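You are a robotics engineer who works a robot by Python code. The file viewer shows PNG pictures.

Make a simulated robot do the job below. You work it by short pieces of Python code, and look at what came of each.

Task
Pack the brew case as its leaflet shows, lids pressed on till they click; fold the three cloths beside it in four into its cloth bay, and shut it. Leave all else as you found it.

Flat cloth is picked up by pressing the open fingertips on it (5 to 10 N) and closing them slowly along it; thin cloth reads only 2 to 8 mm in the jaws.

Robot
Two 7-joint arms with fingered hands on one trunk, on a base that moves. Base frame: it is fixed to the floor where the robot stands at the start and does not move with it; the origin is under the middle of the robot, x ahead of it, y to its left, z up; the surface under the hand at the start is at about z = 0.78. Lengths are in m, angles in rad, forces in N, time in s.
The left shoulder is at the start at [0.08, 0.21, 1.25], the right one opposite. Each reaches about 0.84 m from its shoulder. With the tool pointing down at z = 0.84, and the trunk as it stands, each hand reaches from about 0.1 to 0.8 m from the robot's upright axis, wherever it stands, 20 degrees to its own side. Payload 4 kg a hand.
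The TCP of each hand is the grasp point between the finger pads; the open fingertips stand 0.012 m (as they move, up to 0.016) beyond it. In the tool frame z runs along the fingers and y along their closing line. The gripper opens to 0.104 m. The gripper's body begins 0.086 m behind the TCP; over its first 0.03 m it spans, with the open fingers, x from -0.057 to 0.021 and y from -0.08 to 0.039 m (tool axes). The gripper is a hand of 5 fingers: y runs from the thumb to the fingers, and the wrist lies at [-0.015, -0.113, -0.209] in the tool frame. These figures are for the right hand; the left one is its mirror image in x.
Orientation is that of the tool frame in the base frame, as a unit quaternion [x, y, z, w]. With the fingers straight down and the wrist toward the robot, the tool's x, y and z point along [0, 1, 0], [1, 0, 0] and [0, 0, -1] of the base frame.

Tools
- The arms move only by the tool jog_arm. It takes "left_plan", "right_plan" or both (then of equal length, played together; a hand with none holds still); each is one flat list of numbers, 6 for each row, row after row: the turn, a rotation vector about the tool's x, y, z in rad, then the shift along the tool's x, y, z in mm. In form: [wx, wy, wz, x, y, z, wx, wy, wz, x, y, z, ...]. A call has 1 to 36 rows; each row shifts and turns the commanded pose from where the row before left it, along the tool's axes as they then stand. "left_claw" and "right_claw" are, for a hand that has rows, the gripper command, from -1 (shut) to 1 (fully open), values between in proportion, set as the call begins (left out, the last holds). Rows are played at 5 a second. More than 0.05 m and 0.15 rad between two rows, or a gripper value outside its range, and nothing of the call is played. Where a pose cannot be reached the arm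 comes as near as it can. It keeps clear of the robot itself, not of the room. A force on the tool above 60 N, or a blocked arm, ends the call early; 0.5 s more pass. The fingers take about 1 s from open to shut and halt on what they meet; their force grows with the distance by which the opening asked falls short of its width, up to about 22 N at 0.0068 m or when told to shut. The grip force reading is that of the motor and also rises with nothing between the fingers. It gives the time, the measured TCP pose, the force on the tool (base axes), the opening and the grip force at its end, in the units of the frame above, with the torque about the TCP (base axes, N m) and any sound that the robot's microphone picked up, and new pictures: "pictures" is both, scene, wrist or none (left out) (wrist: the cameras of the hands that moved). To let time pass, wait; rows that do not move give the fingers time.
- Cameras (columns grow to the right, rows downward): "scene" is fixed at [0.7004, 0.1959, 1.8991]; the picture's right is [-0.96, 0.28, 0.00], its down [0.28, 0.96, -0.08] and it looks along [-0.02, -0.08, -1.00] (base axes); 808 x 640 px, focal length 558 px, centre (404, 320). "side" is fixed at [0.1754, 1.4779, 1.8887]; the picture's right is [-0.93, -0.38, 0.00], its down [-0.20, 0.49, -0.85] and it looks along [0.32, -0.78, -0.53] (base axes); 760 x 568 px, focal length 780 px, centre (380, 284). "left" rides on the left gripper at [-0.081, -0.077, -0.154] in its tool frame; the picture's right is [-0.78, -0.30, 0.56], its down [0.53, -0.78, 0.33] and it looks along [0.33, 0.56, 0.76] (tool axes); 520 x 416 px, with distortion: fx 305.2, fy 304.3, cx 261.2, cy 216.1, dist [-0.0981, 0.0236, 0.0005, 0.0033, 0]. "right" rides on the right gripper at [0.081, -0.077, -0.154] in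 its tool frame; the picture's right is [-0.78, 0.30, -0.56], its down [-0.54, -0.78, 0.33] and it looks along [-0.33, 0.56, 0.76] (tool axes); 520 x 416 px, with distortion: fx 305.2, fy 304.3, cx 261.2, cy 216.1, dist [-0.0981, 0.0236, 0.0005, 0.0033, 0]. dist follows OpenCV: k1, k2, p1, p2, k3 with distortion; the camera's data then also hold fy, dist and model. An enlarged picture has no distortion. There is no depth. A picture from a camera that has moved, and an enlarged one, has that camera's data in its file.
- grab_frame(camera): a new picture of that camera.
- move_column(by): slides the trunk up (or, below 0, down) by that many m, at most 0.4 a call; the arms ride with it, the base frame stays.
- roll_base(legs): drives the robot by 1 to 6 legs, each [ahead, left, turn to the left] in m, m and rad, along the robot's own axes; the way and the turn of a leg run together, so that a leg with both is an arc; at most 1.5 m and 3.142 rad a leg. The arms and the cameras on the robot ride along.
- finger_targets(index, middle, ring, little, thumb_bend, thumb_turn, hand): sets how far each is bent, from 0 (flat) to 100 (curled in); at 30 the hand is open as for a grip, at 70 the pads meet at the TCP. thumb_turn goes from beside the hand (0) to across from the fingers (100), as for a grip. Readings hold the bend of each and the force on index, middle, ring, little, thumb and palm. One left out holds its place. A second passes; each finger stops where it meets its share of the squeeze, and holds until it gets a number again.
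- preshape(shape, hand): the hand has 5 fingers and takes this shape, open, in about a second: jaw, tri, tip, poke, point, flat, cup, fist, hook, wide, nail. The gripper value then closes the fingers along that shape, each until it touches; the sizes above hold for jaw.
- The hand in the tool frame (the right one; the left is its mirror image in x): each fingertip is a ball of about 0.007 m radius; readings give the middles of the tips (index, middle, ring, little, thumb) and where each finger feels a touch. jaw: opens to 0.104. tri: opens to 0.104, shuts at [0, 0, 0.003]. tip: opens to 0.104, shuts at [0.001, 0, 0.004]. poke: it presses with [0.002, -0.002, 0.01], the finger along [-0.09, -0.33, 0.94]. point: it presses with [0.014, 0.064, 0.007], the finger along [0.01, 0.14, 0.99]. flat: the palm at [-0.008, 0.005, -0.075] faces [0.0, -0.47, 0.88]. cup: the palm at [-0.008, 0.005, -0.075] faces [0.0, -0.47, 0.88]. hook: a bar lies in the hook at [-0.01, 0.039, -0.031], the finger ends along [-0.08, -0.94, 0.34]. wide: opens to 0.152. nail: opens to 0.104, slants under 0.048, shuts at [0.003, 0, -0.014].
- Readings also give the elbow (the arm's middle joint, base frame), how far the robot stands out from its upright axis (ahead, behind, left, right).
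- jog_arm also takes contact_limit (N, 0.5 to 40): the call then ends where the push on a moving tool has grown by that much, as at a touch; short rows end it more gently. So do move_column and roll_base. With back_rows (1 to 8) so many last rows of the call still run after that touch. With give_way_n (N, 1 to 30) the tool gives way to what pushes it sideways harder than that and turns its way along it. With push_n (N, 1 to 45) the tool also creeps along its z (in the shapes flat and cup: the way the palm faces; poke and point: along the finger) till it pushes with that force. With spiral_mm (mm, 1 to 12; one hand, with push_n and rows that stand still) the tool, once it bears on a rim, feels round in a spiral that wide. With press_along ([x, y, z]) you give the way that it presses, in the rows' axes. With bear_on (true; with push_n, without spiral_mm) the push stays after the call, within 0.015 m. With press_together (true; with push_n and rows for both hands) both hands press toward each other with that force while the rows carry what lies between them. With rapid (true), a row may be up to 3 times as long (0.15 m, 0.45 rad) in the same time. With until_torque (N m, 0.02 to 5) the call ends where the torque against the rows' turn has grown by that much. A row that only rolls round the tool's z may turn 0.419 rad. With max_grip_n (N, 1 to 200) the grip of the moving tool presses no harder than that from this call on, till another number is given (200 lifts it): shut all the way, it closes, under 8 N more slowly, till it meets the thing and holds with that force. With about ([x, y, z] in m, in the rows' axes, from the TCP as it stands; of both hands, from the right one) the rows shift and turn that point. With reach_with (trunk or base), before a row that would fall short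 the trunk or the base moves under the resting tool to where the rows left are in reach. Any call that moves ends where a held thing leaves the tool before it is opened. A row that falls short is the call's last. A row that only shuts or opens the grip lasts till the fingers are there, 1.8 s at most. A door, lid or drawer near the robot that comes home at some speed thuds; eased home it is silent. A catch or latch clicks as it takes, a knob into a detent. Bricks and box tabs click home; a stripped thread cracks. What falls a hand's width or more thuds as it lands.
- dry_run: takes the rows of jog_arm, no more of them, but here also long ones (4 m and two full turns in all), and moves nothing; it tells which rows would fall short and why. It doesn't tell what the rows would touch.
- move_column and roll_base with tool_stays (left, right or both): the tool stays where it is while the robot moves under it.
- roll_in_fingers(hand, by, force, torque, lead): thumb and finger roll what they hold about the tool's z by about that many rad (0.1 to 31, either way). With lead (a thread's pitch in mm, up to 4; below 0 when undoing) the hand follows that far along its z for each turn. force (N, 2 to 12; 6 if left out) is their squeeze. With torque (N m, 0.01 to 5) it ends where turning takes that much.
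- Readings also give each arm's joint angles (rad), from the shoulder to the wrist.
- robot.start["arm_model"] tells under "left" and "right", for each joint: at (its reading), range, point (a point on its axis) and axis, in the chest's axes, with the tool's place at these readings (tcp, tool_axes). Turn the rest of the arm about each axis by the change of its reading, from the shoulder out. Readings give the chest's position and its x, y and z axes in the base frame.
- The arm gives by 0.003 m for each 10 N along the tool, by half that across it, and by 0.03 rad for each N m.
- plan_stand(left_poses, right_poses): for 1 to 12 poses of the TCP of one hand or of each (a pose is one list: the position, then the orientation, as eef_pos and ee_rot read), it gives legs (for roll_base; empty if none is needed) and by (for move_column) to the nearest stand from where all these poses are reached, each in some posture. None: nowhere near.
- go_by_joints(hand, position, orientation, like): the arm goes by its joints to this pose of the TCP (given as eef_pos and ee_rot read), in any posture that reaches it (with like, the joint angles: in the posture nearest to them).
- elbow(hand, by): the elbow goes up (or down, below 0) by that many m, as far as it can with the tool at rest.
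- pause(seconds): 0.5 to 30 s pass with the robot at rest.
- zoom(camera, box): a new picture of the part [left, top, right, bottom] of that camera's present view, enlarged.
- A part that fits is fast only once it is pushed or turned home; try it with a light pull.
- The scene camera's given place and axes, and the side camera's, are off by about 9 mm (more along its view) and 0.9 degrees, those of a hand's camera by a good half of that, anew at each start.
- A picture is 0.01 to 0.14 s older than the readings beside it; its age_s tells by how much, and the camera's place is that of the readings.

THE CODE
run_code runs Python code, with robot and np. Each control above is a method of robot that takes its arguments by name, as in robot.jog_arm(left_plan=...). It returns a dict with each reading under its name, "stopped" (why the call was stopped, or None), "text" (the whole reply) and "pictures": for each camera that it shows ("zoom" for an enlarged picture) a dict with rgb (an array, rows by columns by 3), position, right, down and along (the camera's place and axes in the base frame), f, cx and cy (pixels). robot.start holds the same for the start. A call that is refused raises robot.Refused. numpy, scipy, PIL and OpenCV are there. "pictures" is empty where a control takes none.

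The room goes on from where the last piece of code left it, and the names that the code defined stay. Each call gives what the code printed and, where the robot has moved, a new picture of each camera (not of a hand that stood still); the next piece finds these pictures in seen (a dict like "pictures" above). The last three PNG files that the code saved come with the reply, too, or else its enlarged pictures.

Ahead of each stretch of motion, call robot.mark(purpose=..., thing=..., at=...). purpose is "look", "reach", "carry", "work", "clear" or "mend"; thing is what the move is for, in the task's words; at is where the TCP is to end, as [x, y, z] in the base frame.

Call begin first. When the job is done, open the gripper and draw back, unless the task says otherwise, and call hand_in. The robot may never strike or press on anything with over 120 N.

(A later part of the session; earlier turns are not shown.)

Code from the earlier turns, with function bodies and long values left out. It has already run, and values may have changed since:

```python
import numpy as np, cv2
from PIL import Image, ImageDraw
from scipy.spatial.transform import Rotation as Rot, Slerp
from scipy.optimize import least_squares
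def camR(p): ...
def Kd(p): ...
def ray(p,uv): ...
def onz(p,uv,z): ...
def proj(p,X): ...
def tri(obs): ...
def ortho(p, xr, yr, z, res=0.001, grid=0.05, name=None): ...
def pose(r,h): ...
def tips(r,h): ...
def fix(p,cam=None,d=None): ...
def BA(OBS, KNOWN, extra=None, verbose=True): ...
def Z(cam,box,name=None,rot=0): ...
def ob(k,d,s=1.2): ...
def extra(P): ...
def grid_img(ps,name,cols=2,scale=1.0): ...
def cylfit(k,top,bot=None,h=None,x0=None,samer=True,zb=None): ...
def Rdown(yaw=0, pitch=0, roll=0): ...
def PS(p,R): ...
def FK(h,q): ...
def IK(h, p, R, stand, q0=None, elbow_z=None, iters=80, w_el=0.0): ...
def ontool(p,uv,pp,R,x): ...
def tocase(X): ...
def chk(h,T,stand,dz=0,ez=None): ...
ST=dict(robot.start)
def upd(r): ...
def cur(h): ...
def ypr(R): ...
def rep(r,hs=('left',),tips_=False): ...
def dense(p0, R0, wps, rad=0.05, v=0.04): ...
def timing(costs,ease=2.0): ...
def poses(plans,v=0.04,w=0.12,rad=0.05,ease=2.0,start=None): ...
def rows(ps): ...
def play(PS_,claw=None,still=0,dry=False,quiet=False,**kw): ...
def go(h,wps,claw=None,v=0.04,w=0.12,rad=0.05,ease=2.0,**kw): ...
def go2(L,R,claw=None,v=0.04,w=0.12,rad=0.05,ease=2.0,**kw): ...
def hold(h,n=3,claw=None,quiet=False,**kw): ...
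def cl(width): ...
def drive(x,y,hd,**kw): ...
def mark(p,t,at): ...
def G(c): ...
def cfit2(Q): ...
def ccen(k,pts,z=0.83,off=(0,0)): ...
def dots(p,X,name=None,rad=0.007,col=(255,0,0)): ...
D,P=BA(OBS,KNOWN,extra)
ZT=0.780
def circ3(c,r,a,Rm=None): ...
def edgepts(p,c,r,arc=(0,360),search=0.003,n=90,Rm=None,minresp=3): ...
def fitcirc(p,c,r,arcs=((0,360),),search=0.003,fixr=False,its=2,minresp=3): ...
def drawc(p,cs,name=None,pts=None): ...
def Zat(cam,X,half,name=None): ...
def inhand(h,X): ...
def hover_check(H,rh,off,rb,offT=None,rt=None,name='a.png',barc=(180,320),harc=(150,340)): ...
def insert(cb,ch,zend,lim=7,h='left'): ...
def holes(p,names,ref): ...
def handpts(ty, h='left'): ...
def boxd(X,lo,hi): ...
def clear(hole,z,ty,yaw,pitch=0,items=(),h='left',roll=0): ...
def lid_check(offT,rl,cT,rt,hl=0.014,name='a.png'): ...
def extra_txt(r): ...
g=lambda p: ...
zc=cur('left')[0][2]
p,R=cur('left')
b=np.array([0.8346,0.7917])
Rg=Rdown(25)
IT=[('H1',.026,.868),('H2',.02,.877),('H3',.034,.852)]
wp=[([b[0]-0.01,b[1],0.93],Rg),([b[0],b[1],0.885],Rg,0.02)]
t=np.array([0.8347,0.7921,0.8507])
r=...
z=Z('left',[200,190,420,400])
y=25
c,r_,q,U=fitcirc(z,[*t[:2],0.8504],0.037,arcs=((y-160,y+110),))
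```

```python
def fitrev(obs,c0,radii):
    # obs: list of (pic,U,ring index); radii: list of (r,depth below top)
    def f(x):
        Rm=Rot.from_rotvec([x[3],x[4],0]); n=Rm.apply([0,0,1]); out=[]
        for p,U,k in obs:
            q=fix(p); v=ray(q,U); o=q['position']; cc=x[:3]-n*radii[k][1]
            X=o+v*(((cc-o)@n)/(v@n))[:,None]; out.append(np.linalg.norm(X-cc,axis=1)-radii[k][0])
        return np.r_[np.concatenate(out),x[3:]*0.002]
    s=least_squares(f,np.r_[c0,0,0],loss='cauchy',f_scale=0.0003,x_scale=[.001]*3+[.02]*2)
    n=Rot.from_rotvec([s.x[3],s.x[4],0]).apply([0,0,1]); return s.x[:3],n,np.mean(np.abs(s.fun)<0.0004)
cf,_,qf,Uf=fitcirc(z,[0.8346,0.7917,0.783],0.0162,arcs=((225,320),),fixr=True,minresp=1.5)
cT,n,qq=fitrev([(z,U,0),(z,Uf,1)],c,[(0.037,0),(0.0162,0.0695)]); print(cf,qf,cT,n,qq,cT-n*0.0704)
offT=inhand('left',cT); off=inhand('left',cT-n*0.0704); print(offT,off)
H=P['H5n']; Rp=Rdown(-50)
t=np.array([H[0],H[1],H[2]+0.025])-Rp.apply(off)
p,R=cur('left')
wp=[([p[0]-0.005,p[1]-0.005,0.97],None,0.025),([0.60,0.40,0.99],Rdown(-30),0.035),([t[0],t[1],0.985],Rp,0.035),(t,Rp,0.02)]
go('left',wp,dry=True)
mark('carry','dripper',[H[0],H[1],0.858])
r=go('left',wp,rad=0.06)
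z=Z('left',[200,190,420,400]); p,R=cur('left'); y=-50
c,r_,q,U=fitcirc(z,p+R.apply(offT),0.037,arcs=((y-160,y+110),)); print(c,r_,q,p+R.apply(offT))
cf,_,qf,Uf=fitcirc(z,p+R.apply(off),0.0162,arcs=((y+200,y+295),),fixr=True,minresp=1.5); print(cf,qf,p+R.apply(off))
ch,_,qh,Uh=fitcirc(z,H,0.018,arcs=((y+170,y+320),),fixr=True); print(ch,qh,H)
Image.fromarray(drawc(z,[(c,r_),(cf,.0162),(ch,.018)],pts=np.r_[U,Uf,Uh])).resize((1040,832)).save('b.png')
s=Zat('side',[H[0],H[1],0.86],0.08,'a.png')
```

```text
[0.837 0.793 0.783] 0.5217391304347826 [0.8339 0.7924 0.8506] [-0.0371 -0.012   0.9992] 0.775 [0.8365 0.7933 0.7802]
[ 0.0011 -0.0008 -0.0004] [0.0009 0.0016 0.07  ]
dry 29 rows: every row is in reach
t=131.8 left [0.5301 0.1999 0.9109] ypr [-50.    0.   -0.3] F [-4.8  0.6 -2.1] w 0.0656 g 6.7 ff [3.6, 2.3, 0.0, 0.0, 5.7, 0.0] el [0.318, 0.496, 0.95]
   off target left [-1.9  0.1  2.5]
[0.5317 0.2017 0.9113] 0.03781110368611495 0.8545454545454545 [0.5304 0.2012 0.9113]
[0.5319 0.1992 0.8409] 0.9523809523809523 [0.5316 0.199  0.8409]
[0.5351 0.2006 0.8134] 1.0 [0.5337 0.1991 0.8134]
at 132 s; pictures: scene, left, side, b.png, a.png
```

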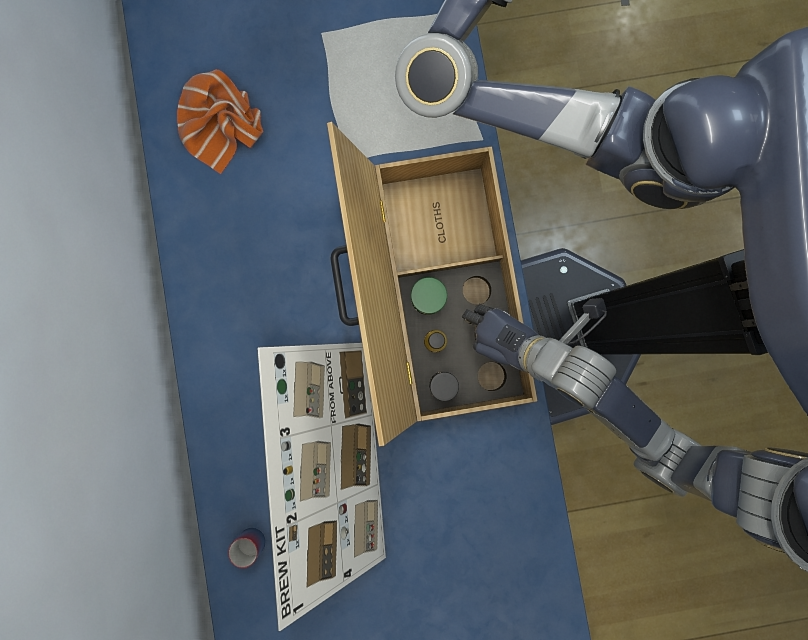

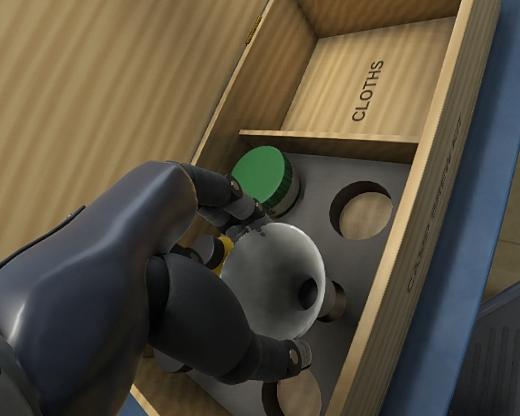

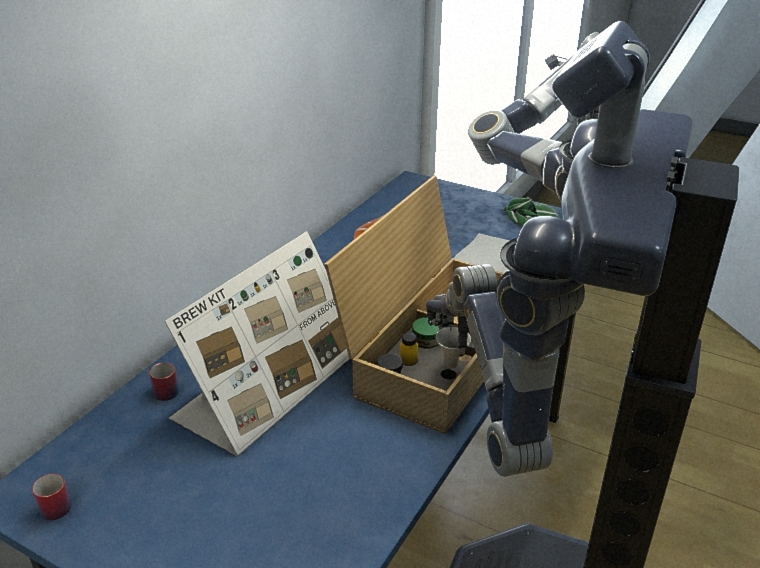

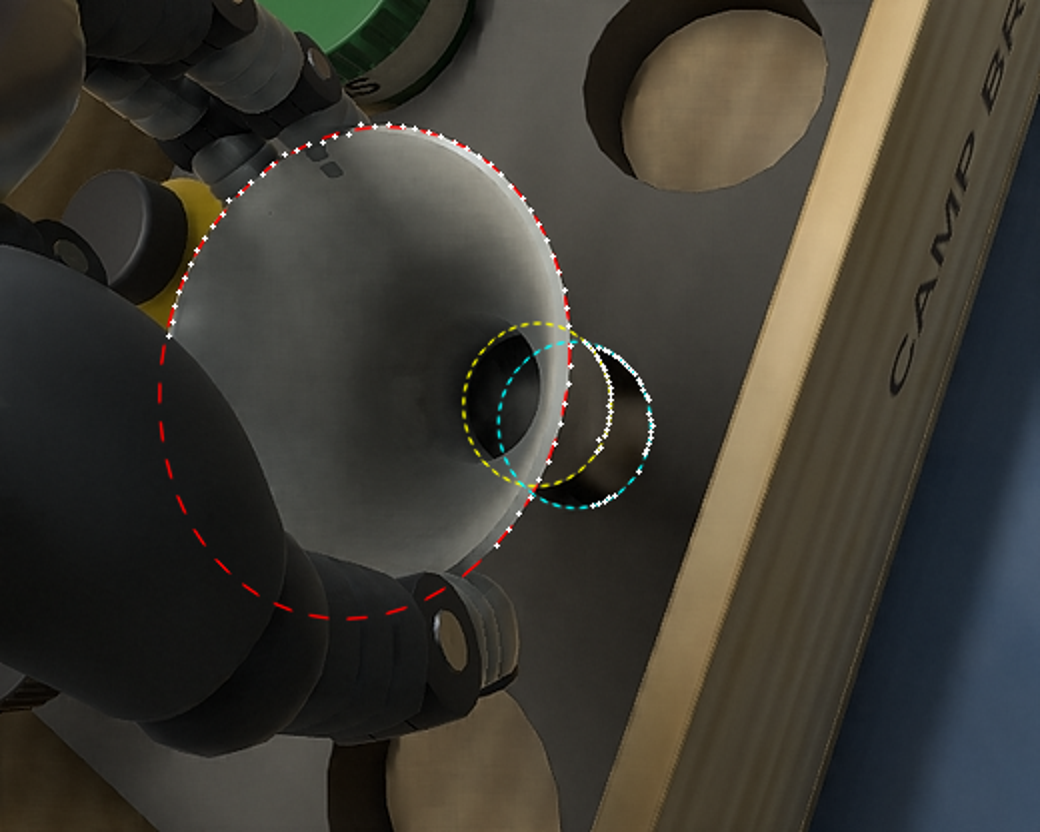

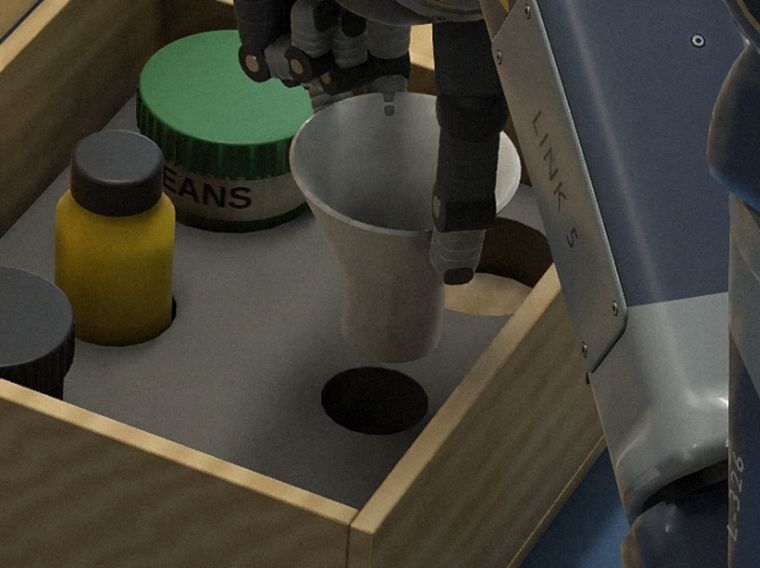

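```python
cs_,_,qs,Us=fitcirc(s,cf,0.0162,arcs=((30,190),),fixr=True,minresp=1.5); ct_,_,qt,Ut=fitcirc(s,c,0.037,arcs=((-100,110),),fixr=True,minresp=1.5); chs,_,qh2,Uh2=fitcirc(s,H,0.018,fixr=True)
print(cs_,qs,ct_,qt,chs,qh2)
cT,n,qq=fitrev([(z,U,0),(z,Uf,1),(s,Us,1),(s,Ut,0)],c,[(0.037,0),(0.0162,0.0695)]); print(cT,n,qq,'foot',cT-n*0.0695)
cH,nH,qq=fitrev([(z,Uh,0),(s,Uh2,0)],ch,[(0.018,0)]); print(cH,nH,qq)
drawc(s,[(cT,.037),(cT-n*.0695,.0162),(cH,.018)],'a.png',np.r_[Us,Ut,Uh2]);
```

```text
[0.5324 0.1986 0.8409] 0.5357142857142857 [0.5296 0.1989 0.9113] 0.7317073170731707 [0.534  0.1997 0.8134] 1.0
[0.53   0.2015 0.9134] [-0.0097  0.0131  0.9999] 0.5306122448979592 foot [0.5307 0.2006 0.8439]
[0.5337 0.2013 0.8148] [ 0.0027 -0.0157  0.9999] 0.8083333333333333
at 132 s; pictures: a.png
```

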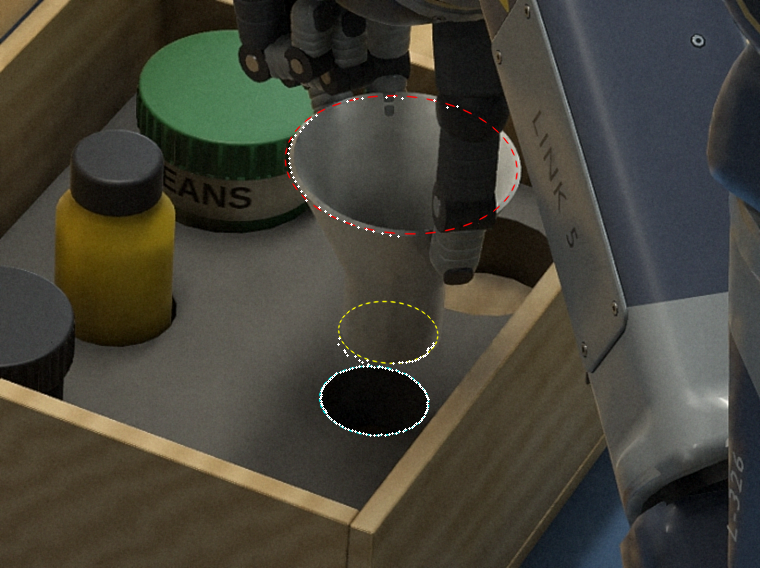

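```python
r=insert(np.array([0.5302,0.2003,0.843]),np.array([0.5337,0.2013,0.814]),0.857,lim=5); rep(r,tips_=True)
s=Zat('side',[H[0],H[1],0.85],0.08,'a.png'); z=Z('left',[200,190,420,400],'b.png')
```

```text
t=134.6 left [0.5335 0.2015 0.8575] ypr [-50.    0.1  -0.1] F [1.  2.1 0.2] w 0.0651 g 7.0 ff [3.6, 1.8, 0.1, 0.0, 5.6, 0.0] el [0.287, 0.509, 0.952]
t=134.6 left [0.5335 0.2015 0.8575] ypr [-50.    0.1  -0.1] F [1.  2.1 0.2] w 0.0651 g 7.0 ff [3.6, 1.8, 0.1, 0.0, 5.6, 0.0] el [0.287, 0.509, 0.952]
   tips [[-0.0091, 0.0348, 0.0042], [0.0092, 0.0351, 0.0039], [0.0247, -0.0046, -0.0653], [0.0364, -0.0045, -0.0694], [0.0002, -0.0442, 0.0026]] bend [48.0, 48.0, 100.0, 100.0, 43.0, 99.0] q [-0.421, -0.073, -0.443, 1.962, -0.017, -1.246, -0.019]
at 135 s; pictures: scene, left, side, a.png, b.png
```

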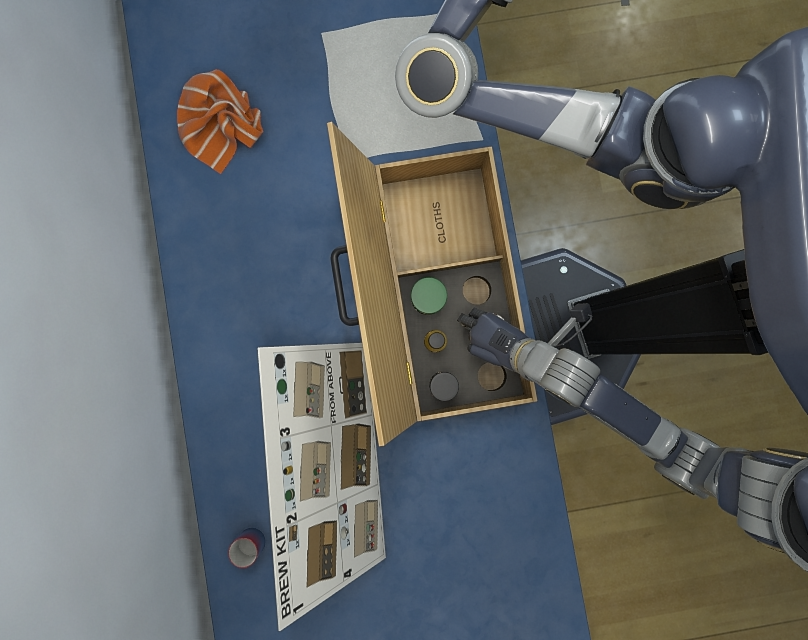

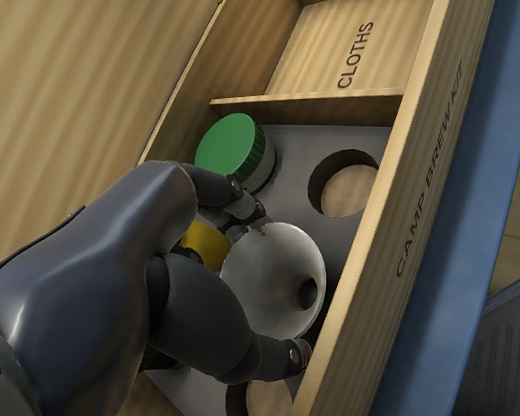

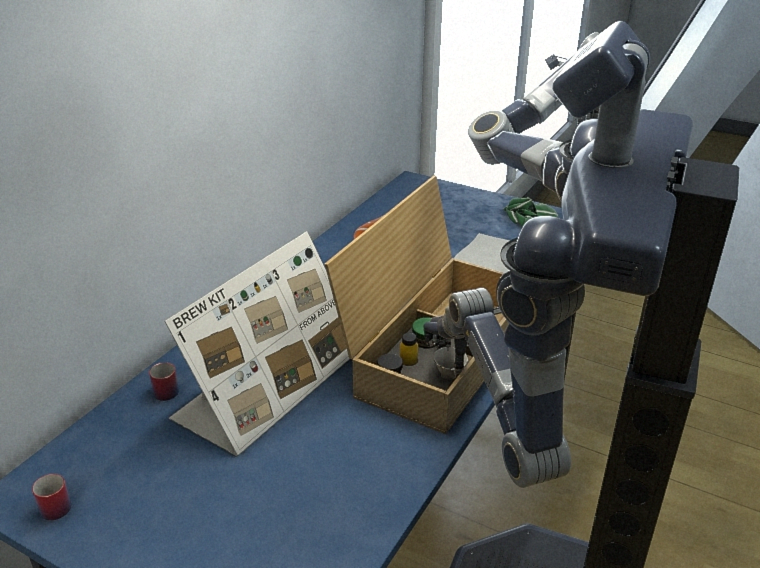

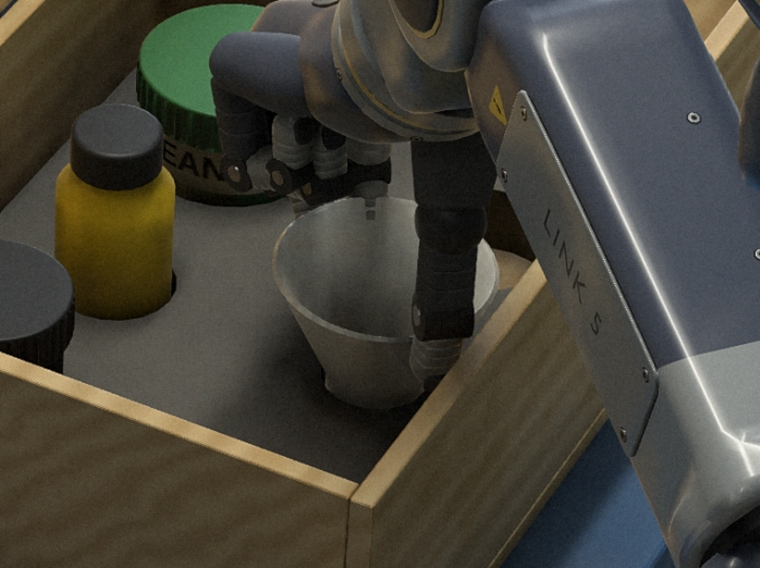

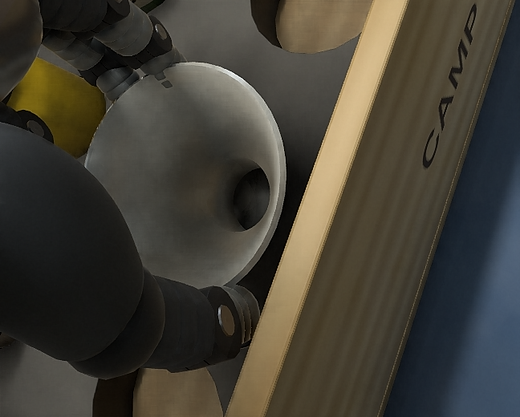

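```python
mark('clear','dripper',[0.54,0.21,0.95])
r=hold('left',1,claw=cl(0.083),quiet=True)
p,R=cur('left'); b=np.array([1.0806,0.8009]); Rg=Rdown(10)
mark('reach','first cup',[b[0],b[1],0.833])
r=go('left',[([p[0],p[1],0.945],None,0.03),([0.66,0.44,0.965],Rdown(-15)),([0.80,0.55,0.955],Rdown(5))][:2]+[([0.76,0.55,0.96],Rdown(5))],rad=0.05)
z=Z('scene',[370,255,570,425],'a.png'); holes(z,['H4','H6'],{n:P[n+'n'] for n in ['H4','H5','H6']})
IT=[('H1',.026,.868),('H2',.02,.877),('H3',.034,.852),('H5',.037,.86)]
for hh in ['H4','H6']:
    for pt in [0,8,12]: print(hh,pt,[(y,clear(hh,.844,.036,y,pt,IT)) for y in [-70,-60,-52,-45,-38,-30,30,45]])
r=drive(0.42,0.51,0.0)
wp=[([b[0]-0.01,b[1],0.92],Rg),([b[0],b[1],0.87],Rg,0.02)]
go('left',wp+[([*b,0.833],Rg)],dry=True)
r=go('left',wp,claw=cl(0.076))
z=Z('left',[200,190,420,400]); c,r_,q,U=fitcirc(z,[*b,0.8404],0.0268,search=0.004); print(c,r_,q); drawc(z,[(c,r_)],'b.png')
```

```text
t=139.6 left [0.7618 0.5502 0.9597] ypr [4.8 0.1 0.1] F [ 1.8  0.7 -0.8] w 0.0834 g 0.0 ff [0.1, 0.1, 0.1, 0.0, 0.0, 0.1] el [0.427, 0.5, 0.97]
   off target left [ 1.8  0.2 -0.3]
H4 [0.545  0.2835 0.8134] [-0.1  0.2  0. ] 0.78
H6 [0.5231 0.1151 0.8134] [0.  0.1 0. ] 0.88
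H4 0 [(-70, 'left -3.4'), (-60, 'left -0.7'), (-52, 'left 2.2'), (-45, 'left 5.2'), (-38, 'left 4.5'), (-30, 'left 2.1'), (30, 'left -7.7'), (45, 'left -12.4')]
H4 8 [(-70, 'left -9.6'), (-60, 'left -6.3'), (-52, 'left -2.9'), (-45, 'left 0.3'), (-38, 'left 0.6'), (-30, 'left -1.1'), (30, 'left -4.5'), (45, 'left -6.8')]
H4 12 [(-70, 'left -12.0'), (-60, 'left -9.9'), (-52, 'left -6.6'), (-45, 'left -2.9'), (-38, 'left -1.4'), (-30, 'left -2.7'), (30, 'left -2.9'), (45, 'left -4.6')]
H6 0 [(-70, 'div -0.5'), (-60, 'div 3.3'), (-52, 'div 5.3'), (-45, 'div 7.6'), (-38, 'front 10.2'), (-30, 'front 7.2'), (30, 'front 7.2'), (45, 'H5 5.3')]
H6 8 [(-70, 'H5 1.1'), (-60, 'div 5.1'), (-52, 'div 6.9'), (-45, 'front 8.0'), (-38, 'front 4.5'), (-30, 'front 1.2'), (30, 'front 1.2'), (45, 'H5 6.9')]
H6 12 [(-70, 'H5 -1.2'), (-60, 'H5 4.0'), (-52, 'div 7.4'), (-45, 'front 5.2'), (-38, 'front 1.3'), (-30, 'front -2.5'), (30, 'front -2.5'), (45, 'front 5.2')]
base [0.4173, 0.513, 0.006] None
dry 9 rows: every row is in reach
t=144.3 left [1.0808 0.8008 0.8701] ypr [10.2  0.2  0.1] F [4.1 0.5 0.4] w 0.0772 g 0.0 ff [0.1, 0.0, 0.0, 0.0, 0.0, 0.0] el [0.676, 0.746, 1.008]
[1.0803 0.8023 0.8404] 0.025578421799698357 0.9714285714285714
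at 144 s; pictures: scene, right, left, side, a.png, b.png
```

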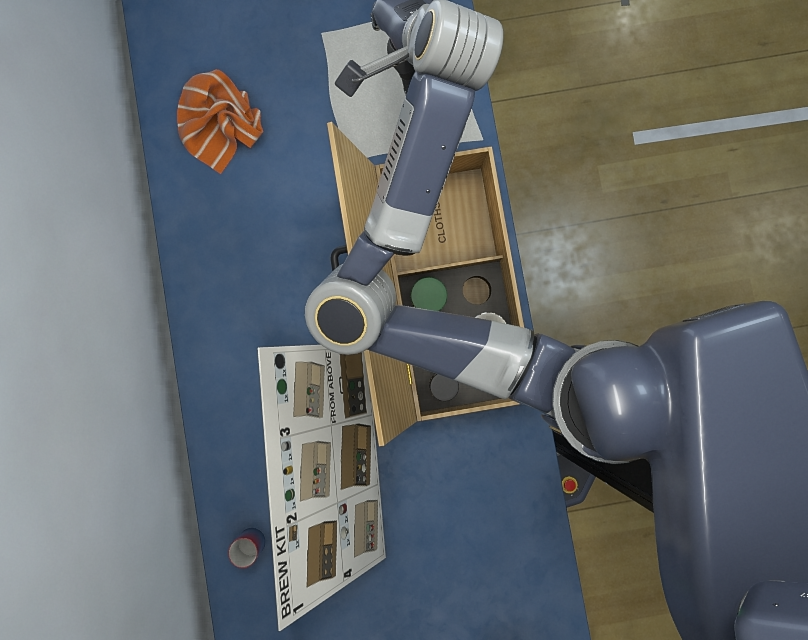

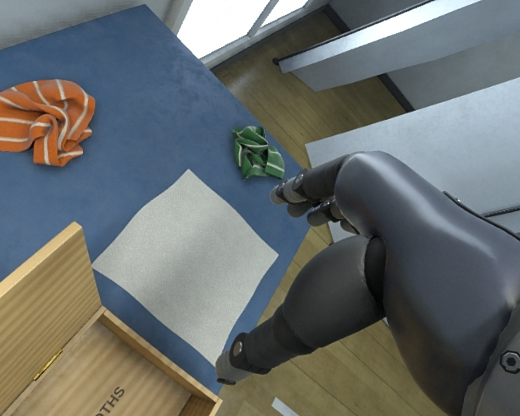

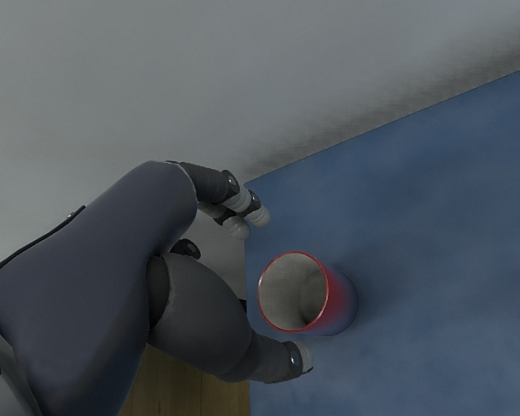

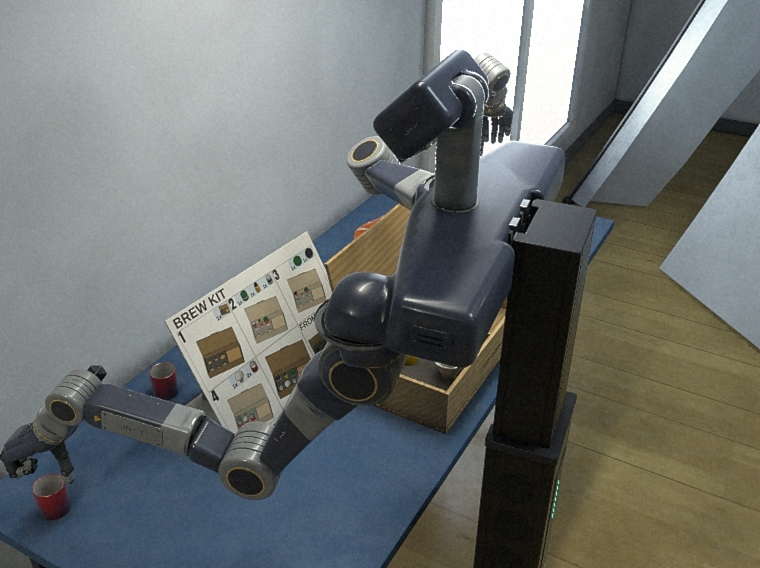

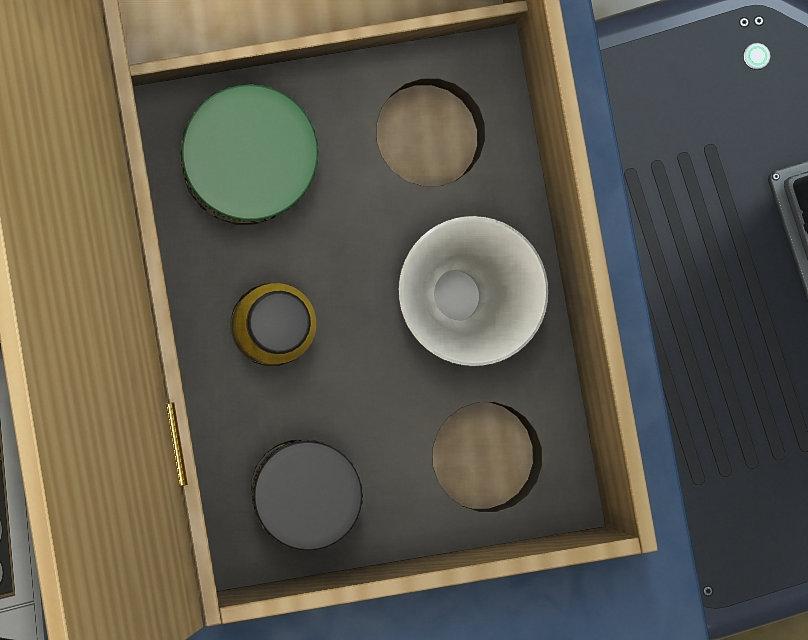

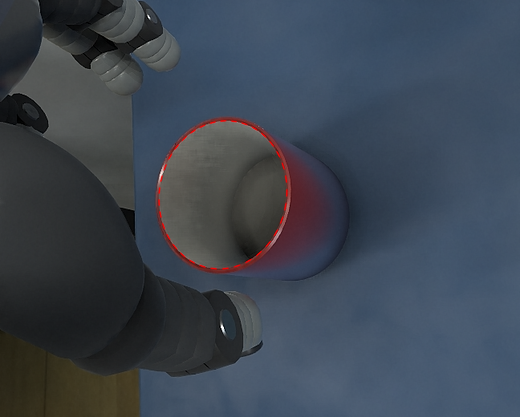

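```python
t=np.array([1.0803,0.8013,0.834])
r=go('left',[(t,Rg,0.015)],ease=1.5)
r=hold('left',1,claw=-1,max_grip_n=10,quiet=True)
if ST['left_grip_force']<7: r=hold('left',3,quiet=True)
rep(r,tips_=True)
z=Z('left',[200,190,420,400]); y=10
c,r_,q,U=fitcirc(z,[*t[:2],0.8404],0.0256,arcs=((y-160,y+110),),search=0.002); print(c,r_,q)
c2,r2,q2,U2=fitcirc(z,[*t[:2],0.7815],0.026,arcs=((y+190,y+320),),fixr=True,minresp=1.5); print(c2,q2); drawc(z,[(c,r_),(c2,r2)],'b.png',np.r_[U,U2])
off=inhand('left',[c2[0],c2[1],ZT]); offT=inhand('left',c); print(off,offT)
assert ST['left_grip_width']>0.04 and np.abs(off[:2]).max()<0.004
H=P['H4n']; mark('carry','first cup',[H[0],H[1],0.843])
p,R=cur('left')
r=go('left',[([p[0]-0.005,p[1],0.94],None,0.03),([0.86,0.71,0.985],Rdown(-20))],rad=0.07)
r=drive(0.20,0.22,0.0)
Rp=Rdown(-49); t=np.array([H[0],H[1],H[2]+0.03])-Rp.apply(off)
wp=[([t[0],t[1],0.975],Rp),(t,Rp,0.025)]
r=go('left',wp,rad=0.04)
cb,ch=hover_check(H,0.028,off,0.026,offT,0.0256)
```

```text
t=145.5 left [1.0799 0.8006 0.8342] ypr [ 9.7 -0.1 -0.2] F [2.6 0.5 1.7] w 0.0772 g 0.0 ff [0.0, 0.0, 0.0, 0.0, 0.1, 0.0] el [0.67, 0.746, 1.004]
  * left_mean force [1.91, 0.62, 2.37]
  * right_mean force [-0.56, 1.96, -2.65]
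t=147.0 left [1.0801 0.8012 0.8335] ypr [ 9.7 -0.1 -0.2] F [3.  1.  2.8] w 0.048 g 10.2 ff [2.1, 1.6, 0.0, 0.0, 3.7, 0.0] el [0.67, 0.746, 1.004]
   tips [[-0.0089, 0.0291, 0.0036], [0.0094, 0.0299, 0.0041], [0.0252, -0.007, -0.0554], [0.0355, -0.0083, -0.0622], [-0.0001, -0.0337, 0.0023]] bend [53.0, 53.0, 95.0, 96.0, 50.0, 100.0] q [0.12, 0.679, 0.063, 0.962, -0.028, -0.991, -0.009]
[1.078  0.8021 0.8404] 0.0263894847169477 0.8363636363636363
[1.0793 0.8006 0.7815] 0.7241379310344828
[-0.0003 -0.0008  0.0535] [ 0.0012 -0.002  -0.0069]
t=149.9 left [0.8603 0.7088 0.9853] ypr [-20.   -0.1   0.2] F [ 4.5  1.7 -1.1] w 0.0458 g 9.9 ff [5.2, 4.7, 0.0, 0.0, 9.5, 0.0] el [0.573, 0.734, 0.959]
base [0.2, 0.2281, -0.001] None
t=155.0 left [0.5465 0.2842 0.8965] ypr [-49.1  -0.1   0. ] F [ 1.1  1.7 -0.6] w 0.0455 g 10.2 ff [5.1, 4.8, 0.0, 0.1, 9.5, 0.1] el [0.23, 0.442, 0.954]
   off target left [ 0.7  1.4 -0.4]
bottom [0.5456 0.2849 0.844 ] (pred [0.5457 0.2847 0.843 ] ) 0.88 hole [0.5458 0.2845 0.8134] (pred [0.5451 0.2833 0.8134] ) 0.87
top [0.5474 0.2855 0.9034] (pred [0.5462 0.2865 0.9034] ) 0.76
at 155 s; pictures: scene, right, left, side, b.png, a.png
```

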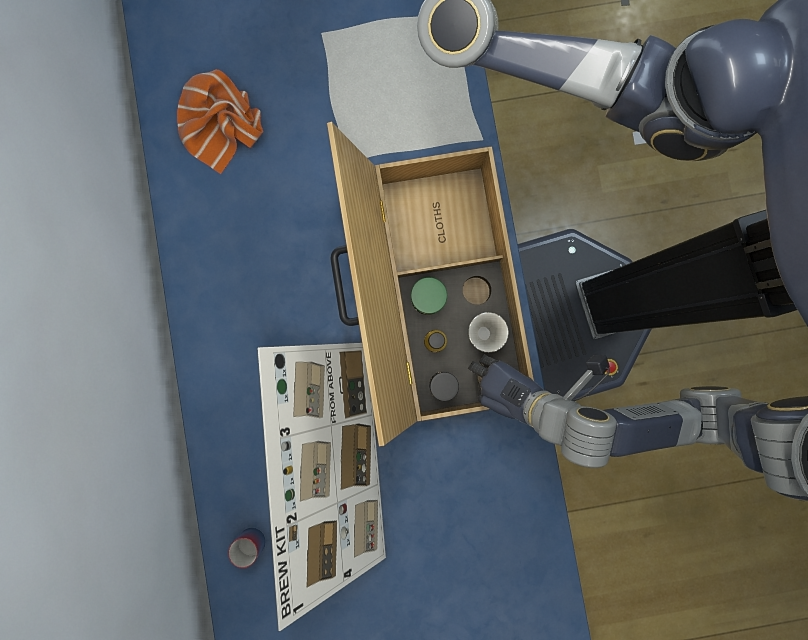

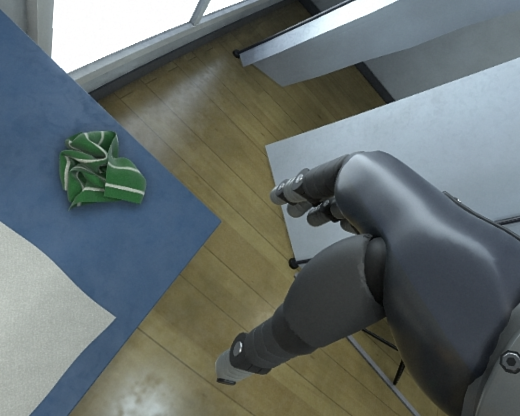

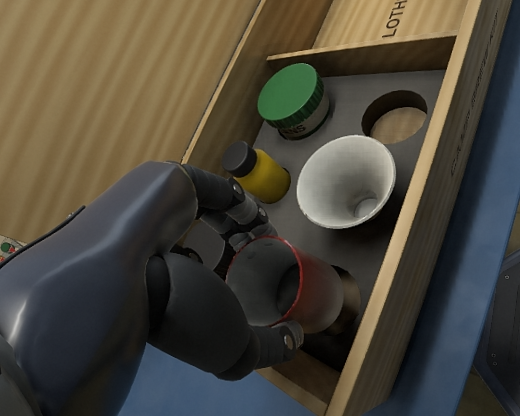

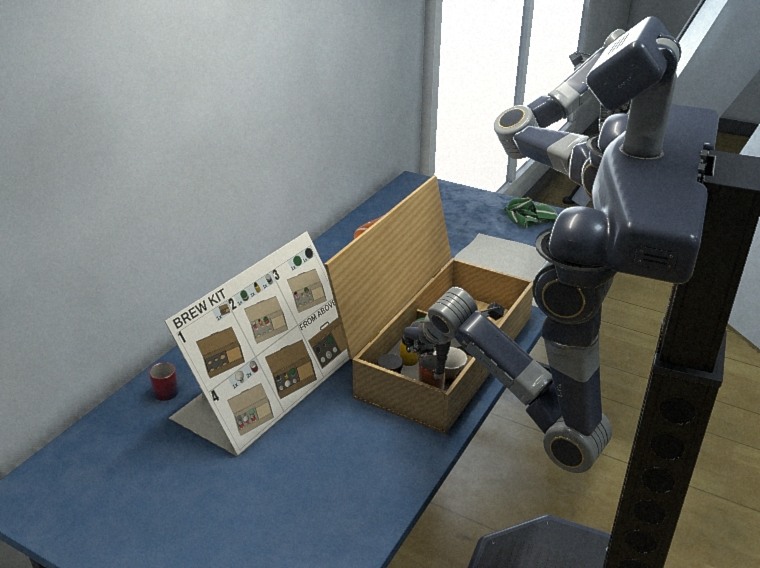

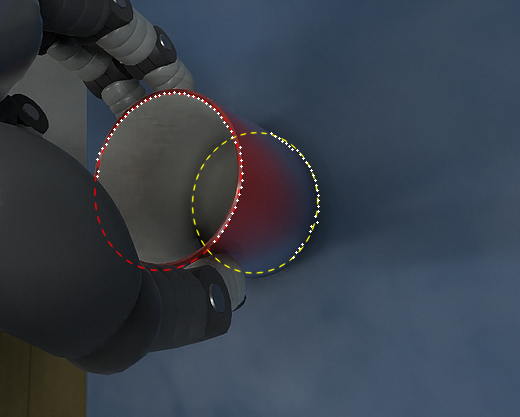

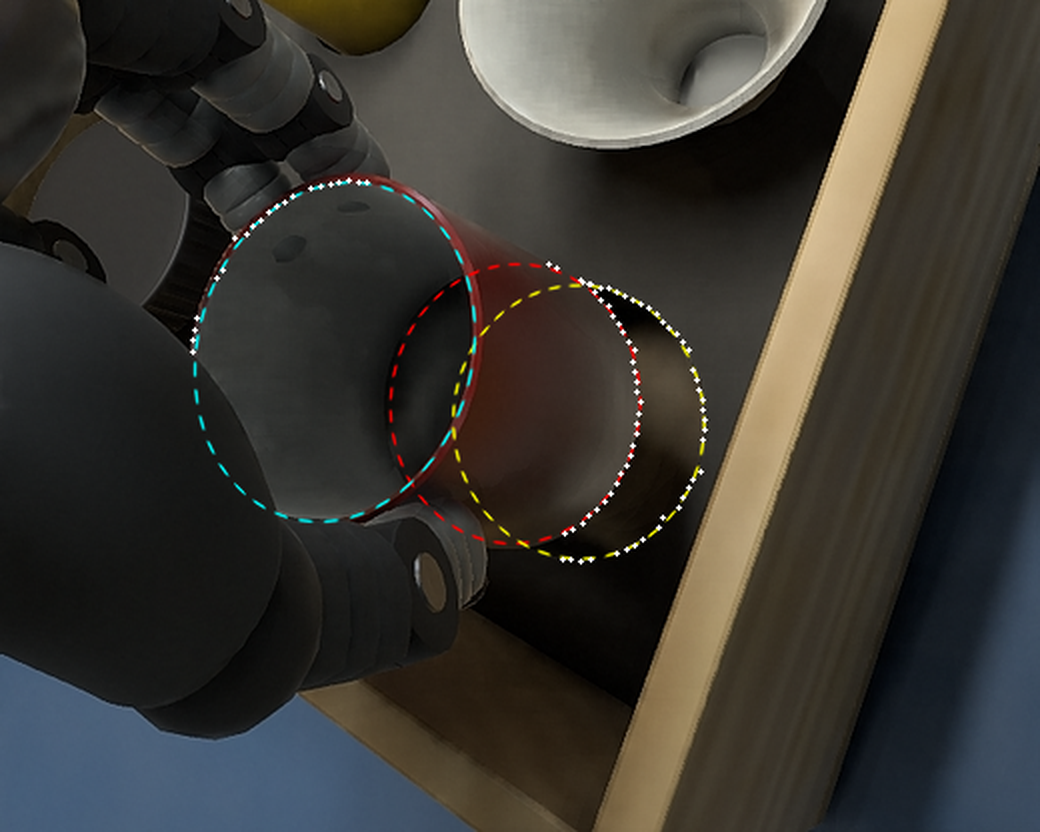

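```python
r=insert(cb,ch,0.842,lim=6)
assert cur('left')[0][2]<0.845
mark('clear','first cup',[0.55,0.29,0.95])
r=hold('left',1,claw=cl(0.059),quiet=True)
p,R=cur('left')
mark('reach','second cup',[1.086,0.458,0.834])
r=go('left',[([p[0],p[1],0.945],None,0.03),([0.60,0.53,0.97],Rdown(-52))],rad=0.05)
z=Z('scene',[370,255,570,425],'a.png'); holes(z,['H6'],{n:P[n+'n'] for n in ['H4','H5','H6']})
r=drive(0.47,0.55,-0.35); rep(r,('left','right'),True)
st=(*ST['robot x, y, heading'],1.25)
def segd(a,b,c): t=np.clip((c-a)@(b-a)/((b-a)@(b-a)),0,1); return np.linalg.norm(a+t*(b-a)-c)
LC=np.array([0.990,0.532,1.044])
for yaw,pt in [(-95,0),(-95,8),(-110,8),(-80,8)]:
    for ez in [1.0,1.08,1.15]:
        s=IK('left',[1.0857,0.458,0.834],Rdown(yaw,pt),st,ST['left_joint angles'],elbow_z=ez)
        print(yaw,pt,ez,'err %.3f'%s['err'],s['q'].round(2),s['el'].round(2),s['wr'].round(3),'forearm-corner %.3f'%segd(s['el'],s['wr'],LC))
```

```text
t=157.8 left [0.5464 0.2833 0.842 ] ypr [-49.1  -0.    0. ] F [-0.4 -1.2  2.6] w 0.0458 g 9.8 ff [5.1, 4.7, 0.0, 0.0, 9.5, 0.1] el [0.2029, 0.444, 0.96]
t=162.1 left [0.5987 0.5309 0.9693] ypr [-52.    0.1  -0.1] F [-0.3 -0.9 -1.3] w 0.059 g 0.1 ff [0.0, 0.1, 0.1, 0.0, 0.0, 0.0] el [0.344, 0.531, 0.972]
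   off target left [-1.3  0.9 -0.7]
H6 [0.5232 0.1151 0.8134] [0.1 0.  0. ] 0.86
base [0.4733, 0.5477, -0.36] None
t=165.2 left [0.9558 0.696  0.9691] ypr [-72.4   0.1  -0.2] F [ 0.  -2.   0.5] w 0.059 g 0.0 ff [0.1, 0.0, 0.0, 0.1, 0.0, 0.1] el [0.717, 0.784, 0.972]
   tips [[-0.009, 0.0358, 0.0045], [0.0085, 0.0361, 0.0035], [0.0246, -0.0063, -0.0562], [0.0359, -0.0084, -0.0616], [-0.0002, -0.0383, 0.0032]] bend [47.0, 48.0, 95.0, 96.0, 47.0, 100.0] q [0.929, 0.459, -0.34, 1.836, 0.913, -2.014, -0.995]
t=165.2 right [ 0.3897 -0.1622  1.1801] ypr [-105.5   -0.2    0.1] F [-0.3  0.5 -1.2] w 0.1036 g 0.1 ff [0.0, 0.1, 0.0, 0.1, 0.1, 0.0] el [0.632, 0.068, 1.234]
   tips [[0.0063, 0.0575, 0.0027], [-0.0108, 0.0589, 0.0038], [-0.0283, 0.0588, 0.0001], [-0.0432, 0.057, -0.0192], [0.0003, -0.0589, 0.0019]] bend [30.0, 30.0, 30.0, 30.0, 30.0, 97.0] q [0.717, 1.553, 1.026, 1.536, -1.103, -1.613, -0.625]
-95 0 1.0 err 0.000 [ 0.07  0.85 -0.01  0.67  0.65 -1.41 -1.44] [0.82 0.66 1.04] [1.11  0.57  1.043] forearm-corner 0.071
-95 0 1.08 err 0.000 [ 0.38  1.   -1.05  0.67  1.46 -1.16 -1.29] [0.86 0.74 1.08] [1.11  0.57  1.043] forearm-corner 0.100
-95 0 1.15 err 0.000 [ 0.43  1.22 -1.73  0.67  2.15 -0.94 -1.35] [0.9  0.75 1.15] [1.11  0.57  1.043] forearm-corner 0.110
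-95 8 1.0 err 0.000 [ 0.13  0.83 -0.01  0.65  0.8  -1.4  -1.53] [0.82 0.67 1.03] [1.113 0.598 1.025] forearm-corner 0.094
-95 8 1.08 err 0.000 [ 0.44  0.99 -1.14  0.65  1.7  -1.12 -1.43] [0.86 0.76 1.08] [1.113 0.598 1.025] forearm-corner 0.121
-95 8 1.15 err 0.000 [ 0.47  1.21 -1.82  0.64  2.43 -0.92 -1.55] [0.9  0.77 1.15] [1.113 0.598 1.025] forearm-corner 0.128
-110 8 1.0 err 0.000 [ 0.12  1.05 -0.    0.25  0.79 -1.46 -1.84] [0.86 0.66 1.09] [1.148 0.586 1.025] forearm-corner 0.091
-110 8 1.08 err 0.000 [ 0.16  1.06 -0.32  0.25  1.08 -1.43 -1.81] [0.87 0.67 1.09] [1.148 0.586 1.025] forearm-corner 0.098
-110 8 1.15 err 0.000 [ 0.25  1.2  -1.79  0.25  2.53 -1.27 -1.85] [0.9  0.7  1.15] [1.148 0.586 1.025] forearm-corner 0.121
-80 8 1.0 err 0.000 [ 0.22  0.68 -0.22  0.9   0.86 -1.23 -1.21] [0.79 0.7  1.01] [1.076 0.6   1.025] forearm-corner 0.095
-80 8 1.08 err 0.000 [ 0.6   0.98 -1.37  0.9   1.67 -0.84 -1.07] [0.85 0.79 1.08] [1.076 0.6   1.025] forearm-corner 0.109
-80 8 1.15 err 0.000 [ 0.59  1.21 -1.85  0.9   2.26 -0.63 -1.2 ] [0.89 0.8  1.15] [1.076 0.6   1.025] forearm-corner 0.110
at 165 s; pictures: scene, right, left, side, a.png
```

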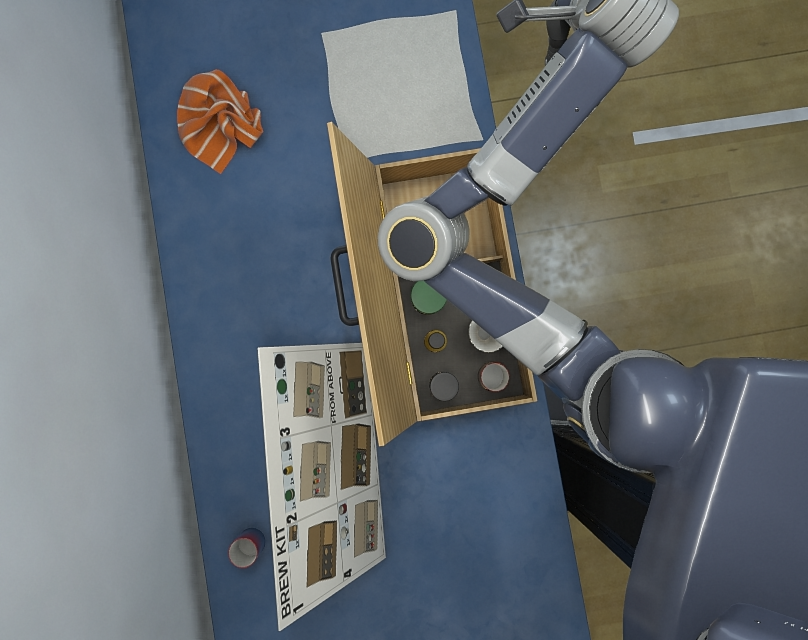

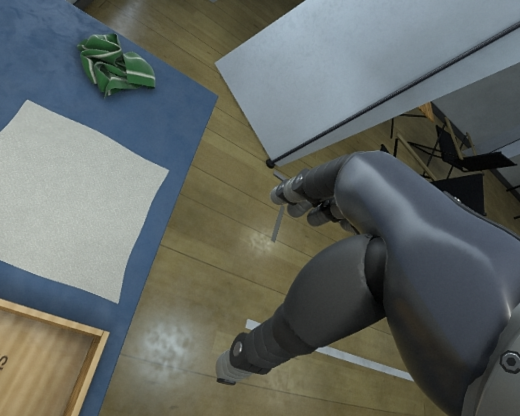

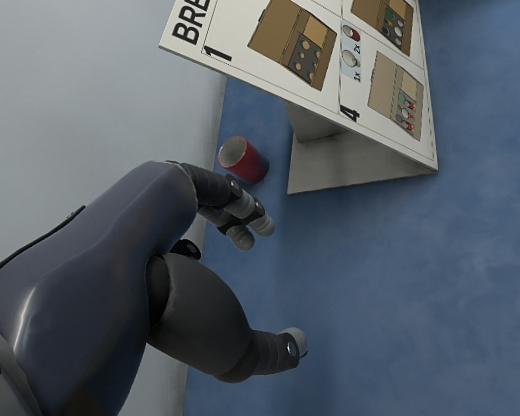

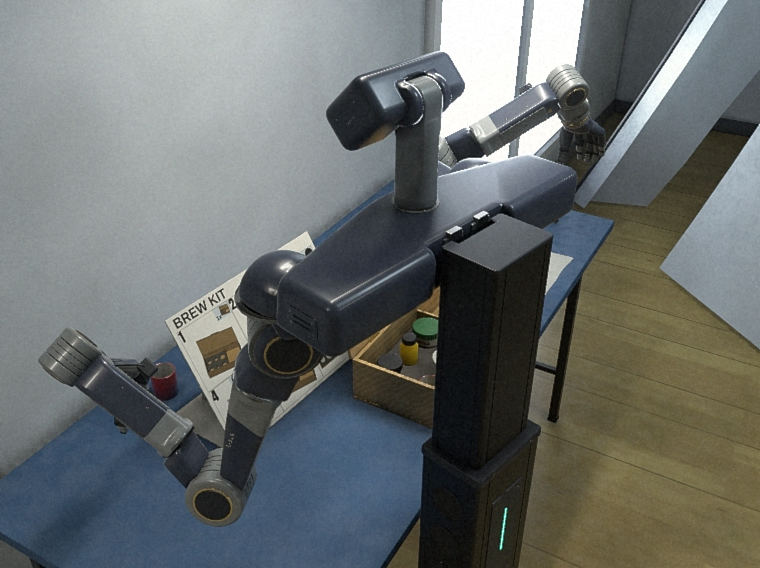

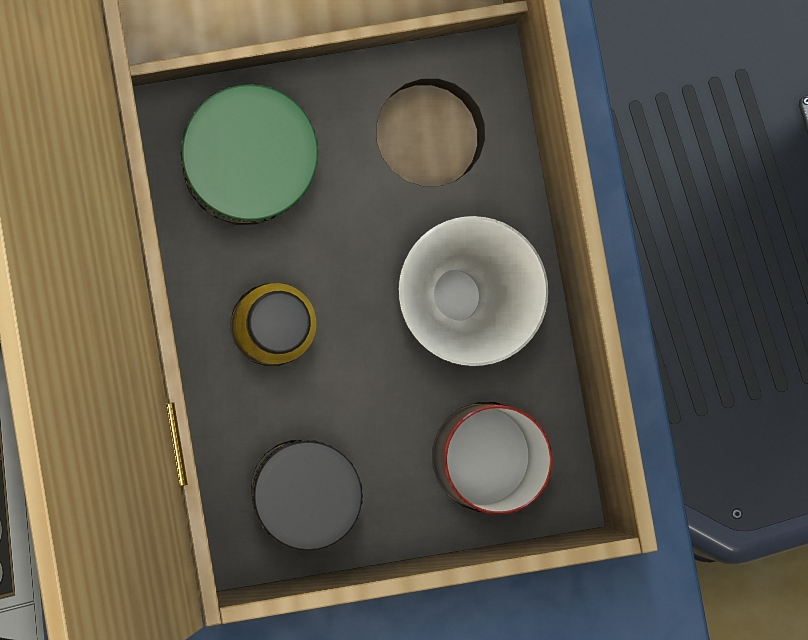

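```python
b=np.array([1.0857,0.458]); Rg=Rdown(-100,8)
z=Z('left',[195,110,300,200]); c,r_,q,U=fitcirc(z,[*b,0.8404],0.0262,search=0.005); print(c,r_,q)
wp=[([1.075,0.62,0.885],Rg),([1.085,0.54,0.872],Rg,0.025)]
go('left',wp+[([*b,0.87],Rg),([*b,0.834],Rg)],dry=True)
r=go('left',wp,claw=cl(0.076))
s=IK('left',[*b,0.87],Rg,st,ST['left_joint angles']); print(s['el'],s['wr'],segd(s['el'],s['wr'],LC))
z=Z('left',[200,130,420,330]); c,r_,q,U=fitcirc(z,[*b,0.8404],0.0262,search=0.004); print(c,r_,q); drawc(z,[(c,r_)],'b.png')
```

```text
[1.0871 0.4566 0.8404] 0.026964781233650283 0.9487179487179487
dry 13 rows: every row is in reach
t=167.7 left [1.0847 0.5395 0.8722] ypr [-100.1    7.9    0.2] F [-0.1  1.   0. ] w 0.0763 g 0.0 ff [0.0, 0.0, 0.0, 0.1, 0.1, 0.0] el [0.831, 0.75, 1.036]
[0.8462 0.7071 1.0548] [1.125  0.5948 1.0614] 0.109742318595695
[1.0864 0.4566 0.8404] 0.026320589412000994 0.8153846153846154
at 168 s; pictures: scene, left, side, b.png
```

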